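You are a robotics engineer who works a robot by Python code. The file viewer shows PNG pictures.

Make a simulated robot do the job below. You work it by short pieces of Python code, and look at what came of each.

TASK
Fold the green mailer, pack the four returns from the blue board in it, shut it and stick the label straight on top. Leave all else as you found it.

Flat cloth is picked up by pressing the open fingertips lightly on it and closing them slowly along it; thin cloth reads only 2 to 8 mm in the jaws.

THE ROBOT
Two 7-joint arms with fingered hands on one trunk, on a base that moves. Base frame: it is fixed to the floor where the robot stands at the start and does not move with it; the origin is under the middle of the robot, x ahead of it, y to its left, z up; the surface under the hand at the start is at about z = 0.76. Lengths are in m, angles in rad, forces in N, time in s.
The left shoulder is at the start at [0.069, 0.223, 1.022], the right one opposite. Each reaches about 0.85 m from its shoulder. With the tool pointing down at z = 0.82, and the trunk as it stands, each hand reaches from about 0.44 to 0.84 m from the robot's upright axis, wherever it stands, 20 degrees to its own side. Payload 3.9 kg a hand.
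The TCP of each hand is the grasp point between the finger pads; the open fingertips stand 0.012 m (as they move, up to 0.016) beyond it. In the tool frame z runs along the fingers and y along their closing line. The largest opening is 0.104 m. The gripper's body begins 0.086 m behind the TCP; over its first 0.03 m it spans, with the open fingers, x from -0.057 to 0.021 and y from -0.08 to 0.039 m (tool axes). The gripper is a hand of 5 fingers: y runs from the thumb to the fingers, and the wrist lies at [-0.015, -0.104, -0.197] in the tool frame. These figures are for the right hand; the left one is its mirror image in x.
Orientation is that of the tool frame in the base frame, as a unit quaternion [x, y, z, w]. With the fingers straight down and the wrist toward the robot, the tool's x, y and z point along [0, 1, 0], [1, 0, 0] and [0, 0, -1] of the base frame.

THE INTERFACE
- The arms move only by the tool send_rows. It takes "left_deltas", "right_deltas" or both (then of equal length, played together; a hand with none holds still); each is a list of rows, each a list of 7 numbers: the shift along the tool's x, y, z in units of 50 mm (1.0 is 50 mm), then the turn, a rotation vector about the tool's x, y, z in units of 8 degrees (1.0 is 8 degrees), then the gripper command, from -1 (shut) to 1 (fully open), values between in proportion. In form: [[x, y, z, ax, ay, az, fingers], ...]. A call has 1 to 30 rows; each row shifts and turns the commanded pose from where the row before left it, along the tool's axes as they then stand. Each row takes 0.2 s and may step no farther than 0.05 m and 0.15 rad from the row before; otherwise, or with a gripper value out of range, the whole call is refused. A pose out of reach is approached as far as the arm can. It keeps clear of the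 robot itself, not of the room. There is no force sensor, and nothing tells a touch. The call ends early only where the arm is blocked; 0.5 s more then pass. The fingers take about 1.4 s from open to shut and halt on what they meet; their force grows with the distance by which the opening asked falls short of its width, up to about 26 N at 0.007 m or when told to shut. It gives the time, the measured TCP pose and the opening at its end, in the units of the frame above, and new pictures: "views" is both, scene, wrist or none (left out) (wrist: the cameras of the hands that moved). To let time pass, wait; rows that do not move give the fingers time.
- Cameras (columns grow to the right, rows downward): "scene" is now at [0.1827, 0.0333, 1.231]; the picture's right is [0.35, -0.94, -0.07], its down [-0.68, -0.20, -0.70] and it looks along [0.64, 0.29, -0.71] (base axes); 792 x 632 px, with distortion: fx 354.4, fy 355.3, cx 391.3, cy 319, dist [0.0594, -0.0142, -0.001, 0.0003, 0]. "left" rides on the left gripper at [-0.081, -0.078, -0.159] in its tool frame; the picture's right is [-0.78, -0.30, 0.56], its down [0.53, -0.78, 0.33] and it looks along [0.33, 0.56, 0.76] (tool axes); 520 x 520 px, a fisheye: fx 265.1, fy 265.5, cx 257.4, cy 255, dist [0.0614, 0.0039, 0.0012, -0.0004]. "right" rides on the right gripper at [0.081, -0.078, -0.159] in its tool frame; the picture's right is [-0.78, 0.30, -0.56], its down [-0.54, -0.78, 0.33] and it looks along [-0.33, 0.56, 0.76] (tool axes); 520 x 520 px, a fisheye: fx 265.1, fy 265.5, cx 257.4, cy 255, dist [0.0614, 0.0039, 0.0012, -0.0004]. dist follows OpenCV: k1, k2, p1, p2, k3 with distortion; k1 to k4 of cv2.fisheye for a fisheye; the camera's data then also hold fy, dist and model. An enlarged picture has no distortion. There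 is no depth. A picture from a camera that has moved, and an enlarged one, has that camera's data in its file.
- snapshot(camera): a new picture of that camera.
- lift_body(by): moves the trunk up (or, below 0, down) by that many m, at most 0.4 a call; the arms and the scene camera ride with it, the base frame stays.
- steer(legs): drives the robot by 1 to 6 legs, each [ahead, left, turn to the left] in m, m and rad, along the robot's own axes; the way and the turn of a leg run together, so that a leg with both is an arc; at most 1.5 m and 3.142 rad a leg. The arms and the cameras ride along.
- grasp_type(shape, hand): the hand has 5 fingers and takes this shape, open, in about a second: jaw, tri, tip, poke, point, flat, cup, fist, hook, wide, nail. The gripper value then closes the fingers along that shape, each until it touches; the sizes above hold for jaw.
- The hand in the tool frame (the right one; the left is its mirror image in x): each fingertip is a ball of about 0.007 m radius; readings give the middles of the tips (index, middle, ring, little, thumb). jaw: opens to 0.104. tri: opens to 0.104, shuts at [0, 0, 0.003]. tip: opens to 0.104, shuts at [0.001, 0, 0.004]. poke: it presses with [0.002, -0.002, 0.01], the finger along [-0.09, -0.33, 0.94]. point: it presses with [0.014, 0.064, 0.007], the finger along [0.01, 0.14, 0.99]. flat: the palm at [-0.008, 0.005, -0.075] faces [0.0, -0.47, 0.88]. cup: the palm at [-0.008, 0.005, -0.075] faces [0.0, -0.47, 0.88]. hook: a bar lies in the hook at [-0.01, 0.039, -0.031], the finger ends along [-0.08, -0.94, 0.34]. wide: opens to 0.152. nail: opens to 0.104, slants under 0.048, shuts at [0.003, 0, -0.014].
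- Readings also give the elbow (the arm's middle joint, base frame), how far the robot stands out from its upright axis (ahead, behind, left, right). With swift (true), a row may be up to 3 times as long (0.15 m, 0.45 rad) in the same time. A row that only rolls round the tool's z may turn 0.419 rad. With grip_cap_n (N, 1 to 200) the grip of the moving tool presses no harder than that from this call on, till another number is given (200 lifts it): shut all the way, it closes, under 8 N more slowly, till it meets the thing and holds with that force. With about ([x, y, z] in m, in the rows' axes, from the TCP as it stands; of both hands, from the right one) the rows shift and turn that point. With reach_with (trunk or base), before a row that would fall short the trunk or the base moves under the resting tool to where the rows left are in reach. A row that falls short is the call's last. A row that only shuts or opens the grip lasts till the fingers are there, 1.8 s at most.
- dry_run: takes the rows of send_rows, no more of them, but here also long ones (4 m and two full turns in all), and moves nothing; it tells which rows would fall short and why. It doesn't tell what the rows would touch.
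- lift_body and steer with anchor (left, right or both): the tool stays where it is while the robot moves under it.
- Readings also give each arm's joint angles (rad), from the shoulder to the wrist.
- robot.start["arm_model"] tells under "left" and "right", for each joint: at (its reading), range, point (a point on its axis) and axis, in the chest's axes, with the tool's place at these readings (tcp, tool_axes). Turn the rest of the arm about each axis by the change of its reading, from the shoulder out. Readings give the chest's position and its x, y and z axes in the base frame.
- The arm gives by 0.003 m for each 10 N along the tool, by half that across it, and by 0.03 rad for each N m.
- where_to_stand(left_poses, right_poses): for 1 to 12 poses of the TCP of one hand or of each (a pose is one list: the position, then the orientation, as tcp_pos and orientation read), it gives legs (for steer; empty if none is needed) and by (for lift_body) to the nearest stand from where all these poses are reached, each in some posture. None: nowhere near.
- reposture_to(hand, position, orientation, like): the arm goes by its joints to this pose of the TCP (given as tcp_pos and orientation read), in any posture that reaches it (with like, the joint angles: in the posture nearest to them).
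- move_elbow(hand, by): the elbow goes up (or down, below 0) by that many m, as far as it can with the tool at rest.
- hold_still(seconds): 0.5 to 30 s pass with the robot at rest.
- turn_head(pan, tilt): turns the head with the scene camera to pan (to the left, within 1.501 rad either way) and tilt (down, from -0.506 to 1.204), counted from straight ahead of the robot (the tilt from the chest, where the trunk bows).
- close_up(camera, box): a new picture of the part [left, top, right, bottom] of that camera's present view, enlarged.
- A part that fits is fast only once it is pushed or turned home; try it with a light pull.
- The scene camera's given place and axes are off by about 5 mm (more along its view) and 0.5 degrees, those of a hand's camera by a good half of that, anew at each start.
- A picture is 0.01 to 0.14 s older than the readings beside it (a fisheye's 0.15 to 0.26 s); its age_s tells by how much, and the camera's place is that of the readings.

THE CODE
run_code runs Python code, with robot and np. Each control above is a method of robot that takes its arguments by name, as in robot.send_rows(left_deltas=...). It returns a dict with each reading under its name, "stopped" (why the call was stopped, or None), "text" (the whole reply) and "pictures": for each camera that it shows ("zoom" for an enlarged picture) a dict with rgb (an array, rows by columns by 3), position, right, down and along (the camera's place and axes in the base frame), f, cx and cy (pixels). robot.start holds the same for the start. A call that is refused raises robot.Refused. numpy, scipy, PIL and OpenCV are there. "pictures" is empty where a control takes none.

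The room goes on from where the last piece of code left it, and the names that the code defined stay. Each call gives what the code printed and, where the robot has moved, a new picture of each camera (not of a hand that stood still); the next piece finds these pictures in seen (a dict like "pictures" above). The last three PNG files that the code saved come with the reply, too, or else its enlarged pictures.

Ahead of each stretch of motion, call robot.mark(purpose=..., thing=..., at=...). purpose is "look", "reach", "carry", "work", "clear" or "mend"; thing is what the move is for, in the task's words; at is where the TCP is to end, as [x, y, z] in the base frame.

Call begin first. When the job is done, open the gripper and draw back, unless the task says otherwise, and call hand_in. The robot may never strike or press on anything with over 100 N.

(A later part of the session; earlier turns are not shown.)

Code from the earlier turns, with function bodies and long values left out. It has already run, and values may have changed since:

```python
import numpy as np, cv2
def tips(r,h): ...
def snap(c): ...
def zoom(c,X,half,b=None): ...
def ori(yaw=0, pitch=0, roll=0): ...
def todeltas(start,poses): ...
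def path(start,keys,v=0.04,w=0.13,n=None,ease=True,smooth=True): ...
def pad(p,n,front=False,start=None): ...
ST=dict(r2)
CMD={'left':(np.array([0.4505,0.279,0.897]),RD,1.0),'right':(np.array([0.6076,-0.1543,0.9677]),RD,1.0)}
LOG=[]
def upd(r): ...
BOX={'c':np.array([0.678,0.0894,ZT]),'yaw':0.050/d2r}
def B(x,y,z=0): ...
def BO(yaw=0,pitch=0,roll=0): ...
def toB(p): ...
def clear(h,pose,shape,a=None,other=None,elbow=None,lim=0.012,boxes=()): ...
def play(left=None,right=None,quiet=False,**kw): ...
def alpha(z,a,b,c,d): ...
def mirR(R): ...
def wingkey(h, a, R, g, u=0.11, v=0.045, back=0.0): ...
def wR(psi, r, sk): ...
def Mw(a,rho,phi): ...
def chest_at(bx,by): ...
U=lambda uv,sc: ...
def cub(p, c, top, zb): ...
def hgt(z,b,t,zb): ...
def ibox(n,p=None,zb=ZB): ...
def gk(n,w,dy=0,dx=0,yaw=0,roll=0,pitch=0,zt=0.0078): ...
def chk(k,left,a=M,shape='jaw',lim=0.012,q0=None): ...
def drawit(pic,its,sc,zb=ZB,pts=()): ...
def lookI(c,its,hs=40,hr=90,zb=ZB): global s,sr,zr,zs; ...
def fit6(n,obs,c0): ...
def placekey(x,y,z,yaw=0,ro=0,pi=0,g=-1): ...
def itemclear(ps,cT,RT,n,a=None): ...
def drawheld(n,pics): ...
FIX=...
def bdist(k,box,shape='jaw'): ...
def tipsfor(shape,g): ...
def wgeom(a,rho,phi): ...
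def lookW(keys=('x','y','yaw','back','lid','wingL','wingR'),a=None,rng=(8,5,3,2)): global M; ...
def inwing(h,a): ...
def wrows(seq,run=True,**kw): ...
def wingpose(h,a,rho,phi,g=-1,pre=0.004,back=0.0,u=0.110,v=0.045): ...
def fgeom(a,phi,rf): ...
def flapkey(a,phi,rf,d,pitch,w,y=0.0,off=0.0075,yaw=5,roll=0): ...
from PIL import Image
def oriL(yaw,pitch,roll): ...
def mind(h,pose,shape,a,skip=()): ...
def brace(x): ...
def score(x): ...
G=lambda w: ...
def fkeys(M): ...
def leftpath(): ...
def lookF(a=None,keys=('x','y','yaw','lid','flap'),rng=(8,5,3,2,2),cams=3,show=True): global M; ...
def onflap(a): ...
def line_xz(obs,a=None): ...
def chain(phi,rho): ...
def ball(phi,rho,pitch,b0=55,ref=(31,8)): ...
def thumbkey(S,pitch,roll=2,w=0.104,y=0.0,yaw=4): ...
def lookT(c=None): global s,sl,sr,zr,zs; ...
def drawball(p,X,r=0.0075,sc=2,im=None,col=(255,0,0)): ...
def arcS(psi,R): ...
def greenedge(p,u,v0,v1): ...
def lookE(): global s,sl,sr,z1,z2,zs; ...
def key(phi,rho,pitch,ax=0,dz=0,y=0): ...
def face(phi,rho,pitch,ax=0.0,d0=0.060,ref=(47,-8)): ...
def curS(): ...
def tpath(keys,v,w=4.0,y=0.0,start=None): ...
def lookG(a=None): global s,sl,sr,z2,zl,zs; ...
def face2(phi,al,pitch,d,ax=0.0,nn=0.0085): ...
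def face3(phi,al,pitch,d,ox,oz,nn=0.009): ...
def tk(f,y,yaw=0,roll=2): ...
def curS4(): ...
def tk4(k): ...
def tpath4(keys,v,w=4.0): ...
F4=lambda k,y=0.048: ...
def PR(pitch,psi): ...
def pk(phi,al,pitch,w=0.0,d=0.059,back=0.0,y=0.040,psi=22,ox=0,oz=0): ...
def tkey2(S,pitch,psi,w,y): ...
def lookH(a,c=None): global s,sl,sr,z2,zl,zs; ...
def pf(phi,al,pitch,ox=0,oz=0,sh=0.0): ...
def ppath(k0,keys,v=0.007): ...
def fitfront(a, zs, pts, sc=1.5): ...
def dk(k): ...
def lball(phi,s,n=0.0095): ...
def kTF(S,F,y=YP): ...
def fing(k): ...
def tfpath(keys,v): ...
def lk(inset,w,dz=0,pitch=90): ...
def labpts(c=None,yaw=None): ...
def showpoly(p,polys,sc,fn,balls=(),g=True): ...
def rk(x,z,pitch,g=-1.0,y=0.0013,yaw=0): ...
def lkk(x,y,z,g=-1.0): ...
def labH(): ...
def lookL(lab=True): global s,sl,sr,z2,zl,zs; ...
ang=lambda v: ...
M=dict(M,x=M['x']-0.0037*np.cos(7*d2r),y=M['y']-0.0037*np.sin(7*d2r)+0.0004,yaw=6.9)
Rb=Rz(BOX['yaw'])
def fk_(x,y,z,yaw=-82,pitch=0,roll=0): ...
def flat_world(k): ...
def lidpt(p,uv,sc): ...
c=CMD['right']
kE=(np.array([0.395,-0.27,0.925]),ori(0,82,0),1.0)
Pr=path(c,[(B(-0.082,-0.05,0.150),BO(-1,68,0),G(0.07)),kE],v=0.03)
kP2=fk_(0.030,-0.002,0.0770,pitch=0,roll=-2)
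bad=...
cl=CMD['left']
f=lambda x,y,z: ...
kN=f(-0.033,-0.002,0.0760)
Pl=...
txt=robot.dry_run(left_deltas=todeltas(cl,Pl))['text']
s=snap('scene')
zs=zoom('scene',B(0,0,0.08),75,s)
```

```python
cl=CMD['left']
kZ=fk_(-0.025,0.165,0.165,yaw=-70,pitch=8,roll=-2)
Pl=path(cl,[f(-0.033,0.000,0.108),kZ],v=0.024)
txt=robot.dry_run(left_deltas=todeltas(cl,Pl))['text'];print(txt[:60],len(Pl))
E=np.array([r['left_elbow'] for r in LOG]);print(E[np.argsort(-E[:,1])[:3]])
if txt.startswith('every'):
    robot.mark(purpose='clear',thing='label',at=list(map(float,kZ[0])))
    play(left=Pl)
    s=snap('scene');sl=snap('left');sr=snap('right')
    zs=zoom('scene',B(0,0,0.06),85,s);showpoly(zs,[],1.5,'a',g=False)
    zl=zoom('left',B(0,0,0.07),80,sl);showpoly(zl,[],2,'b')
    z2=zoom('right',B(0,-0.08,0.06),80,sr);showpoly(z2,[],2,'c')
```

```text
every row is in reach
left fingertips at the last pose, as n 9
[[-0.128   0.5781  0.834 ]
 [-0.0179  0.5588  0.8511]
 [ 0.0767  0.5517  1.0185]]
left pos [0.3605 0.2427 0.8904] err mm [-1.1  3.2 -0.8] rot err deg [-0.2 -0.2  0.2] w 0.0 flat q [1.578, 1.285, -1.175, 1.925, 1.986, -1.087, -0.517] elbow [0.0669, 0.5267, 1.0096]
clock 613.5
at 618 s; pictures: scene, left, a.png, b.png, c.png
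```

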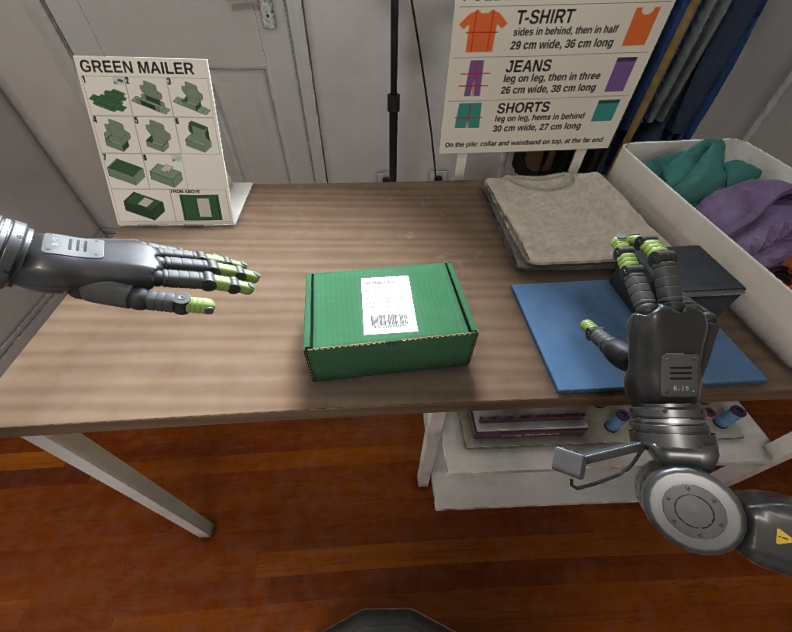

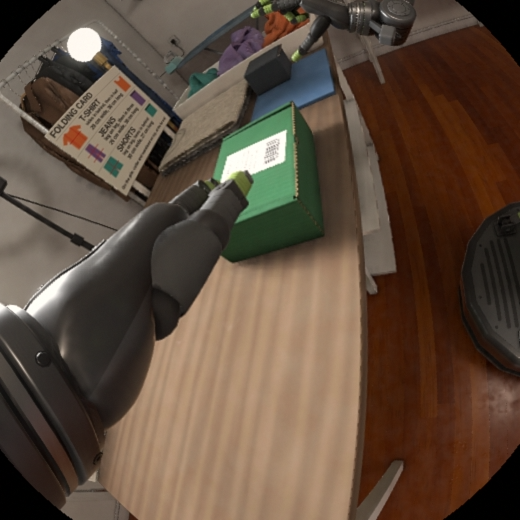

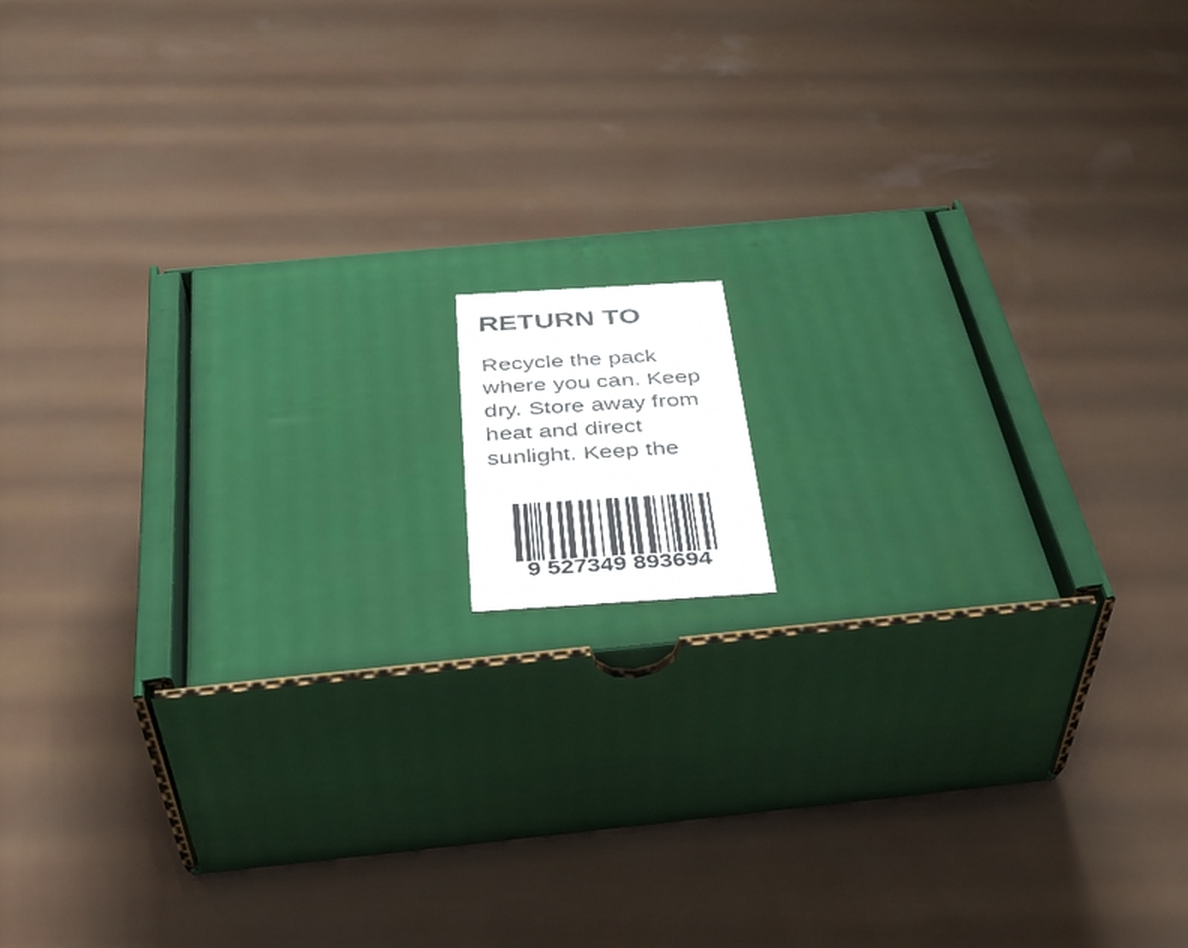

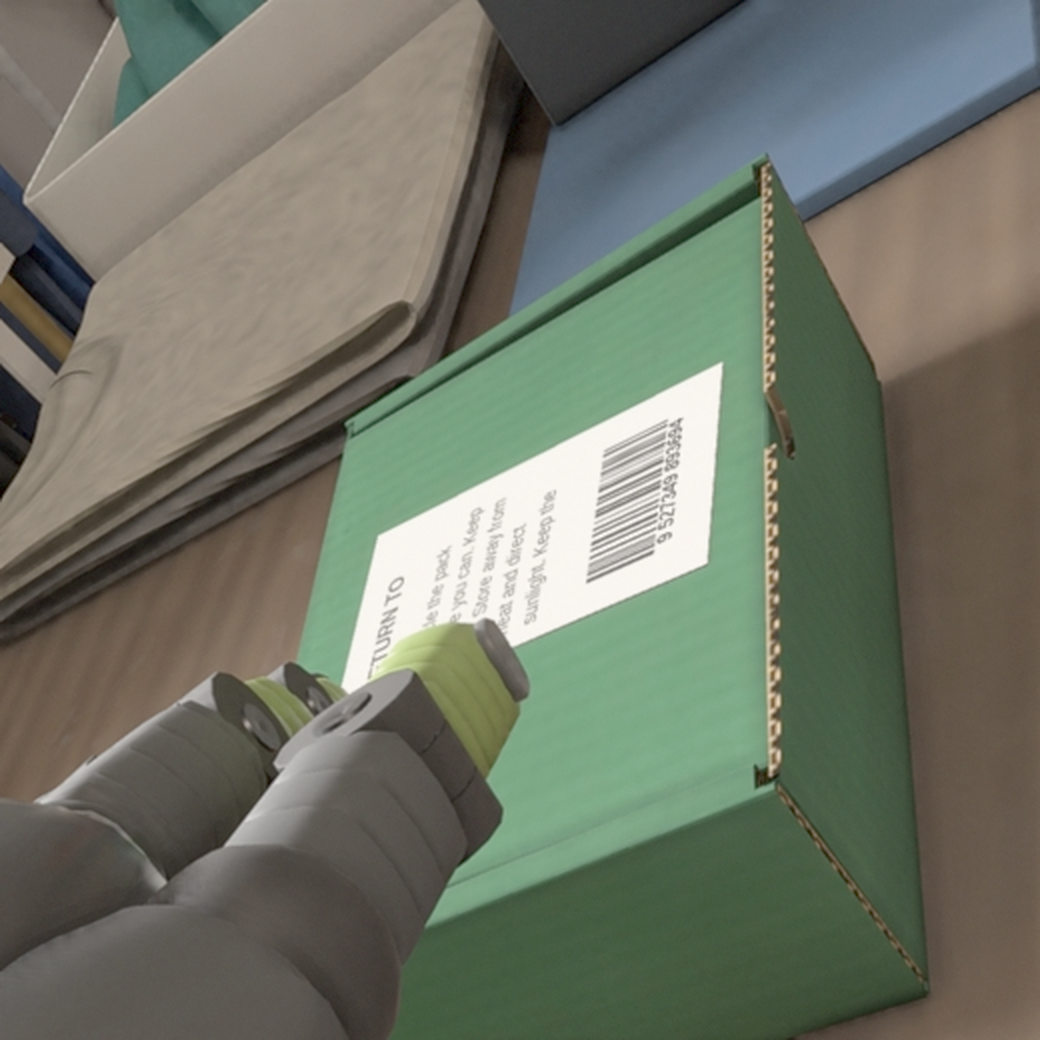

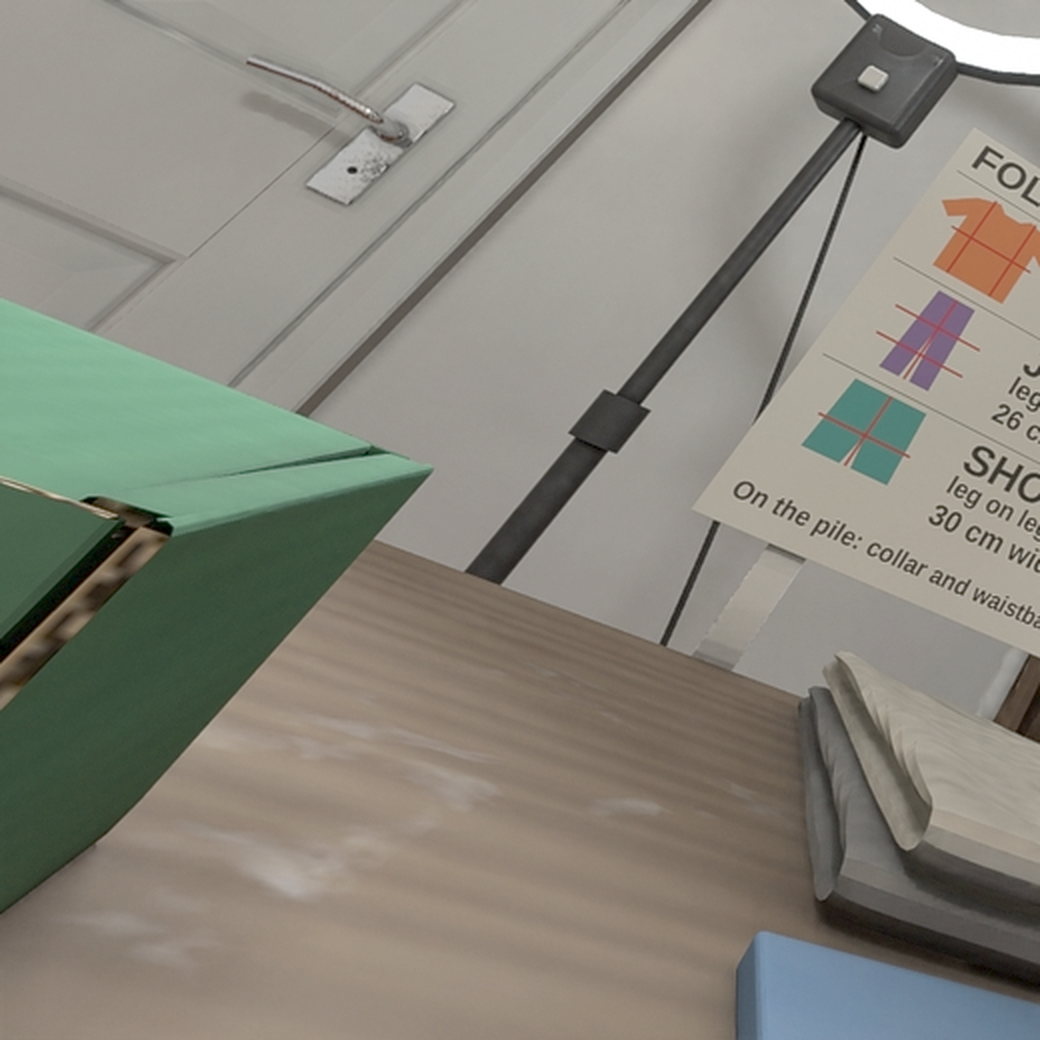

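```python
Lq=np.array([lidpt(zs,uv,1.5) for uv in [(456,295),(722,280),(777,592),(472,612)]]);Dq=np.array([lidpt(zs,uv,1.5) for uv in [(191,269),(926,210),(1058,597),(186,684)]])
print(Lq.round(4),Dq.round(4))
ya=lambda q:np.mean([ang(q[0]-q[3]),ang(q[1]-q[2]),ang(q[0]-q[1])-90,ang(q[3]-q[2])-90]);print('label yaw vs lid',ya(Lq)-ya(Dq),'offset',(Lq.mean(0)-Dq.mean(0)).round(4))
zs0=zs
upd(robot.hold_still(seconds=5))
s=snap('scene');zs=zoom('scene',B(0,0,0.06),85,s);showpoly(zs,[Lq@Rb.as_matrix().T+BOX['c']],1.5,'a',g=False)
zc=robot.close_up(camera='scene',box=[95,135,235,235])['pictures']['zoom'];Image.fromarray(zc['rgb']).save('/workdir/b.png')
Image.fromarray(robot.start['pictures']['scene']['rgb']).save('/workdir/c.png') if robot.start.get('pictures') else None
print(ST['text'][:500])
```

```text
[[ 0.0544  0.034   0.0819]
 [ 0.0514 -0.0422  0.0818]
 [-0.0631 -0.037   0.0786]
 [-0.0599  0.039   0.0787]] [[ 0.0746  0.1086  0.0825]
 [ 0.0741 -0.1074  0.0825]
 [-0.0735 -0.1064  0.0783]
 [-0.0731  0.1088  0.0784]]
label yaw vs lid -2.28352675168608 offset [-0.0048 -0.0024 -0.0001]
clock: 625.5
left_tcp_pos: [0.3605, 0.2422, 0.8904]
left_orientation: [0.97, 0.232, 0.001, 0.074]
left_grip_width: 0.0
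left_shape: flat
left_fingertips: [[-0.0126, 0.0959, -0.025], [0.0112, 0.1068, -0.0189], [0.0326, 0.0986, -0.024], [0.0538, 0.0737, -0.0327], [-0.0399, 0.0563, -0.047]]
left_joint angles: [1.58, 1.281, -1.176, 1.925, 1.984, -1.089, -0.513]
left_elbow: [0.0682, 0.5249, 1.0055]
right_tcp_pos: [0.3972, -0.2688, 0.9249]
right_orientation: [0.534, 0.536, 0.464, 0.462]
right_grip_widt
at 628 s; pictures: scene, a.png, b.png, c.png
```

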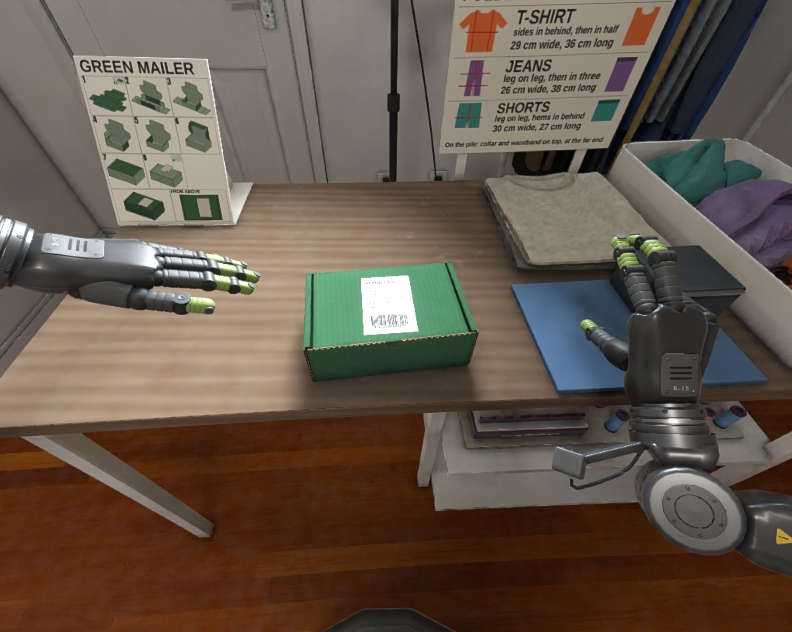

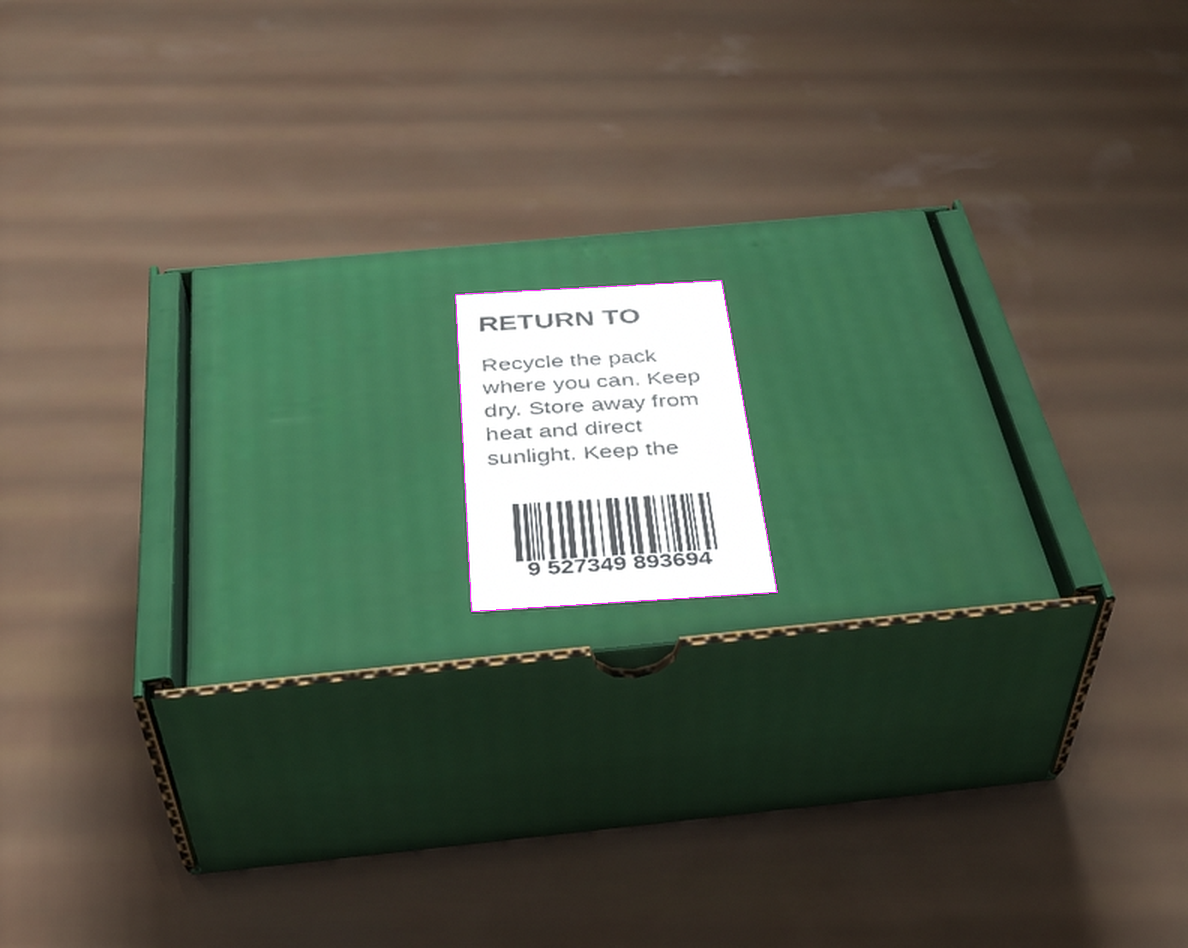

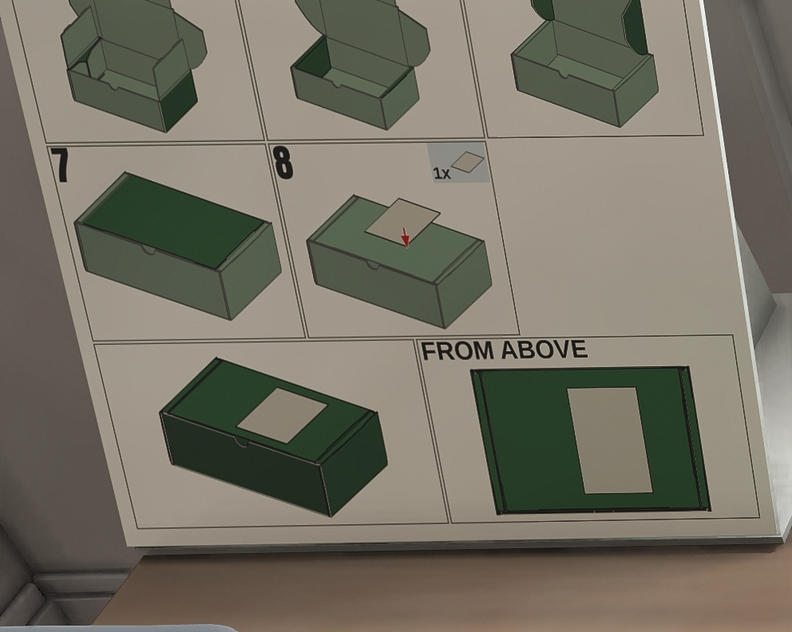

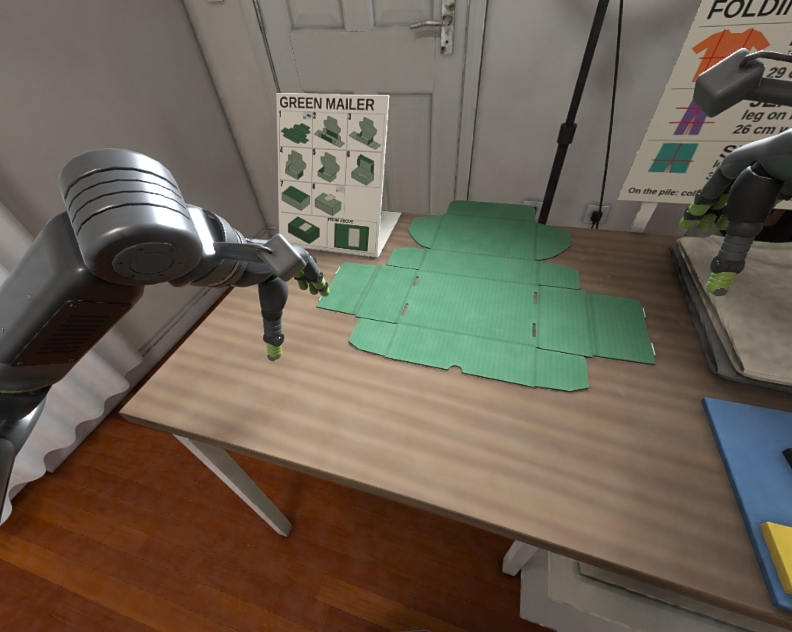

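Request:
hand_in()

```text
Handed in.
```

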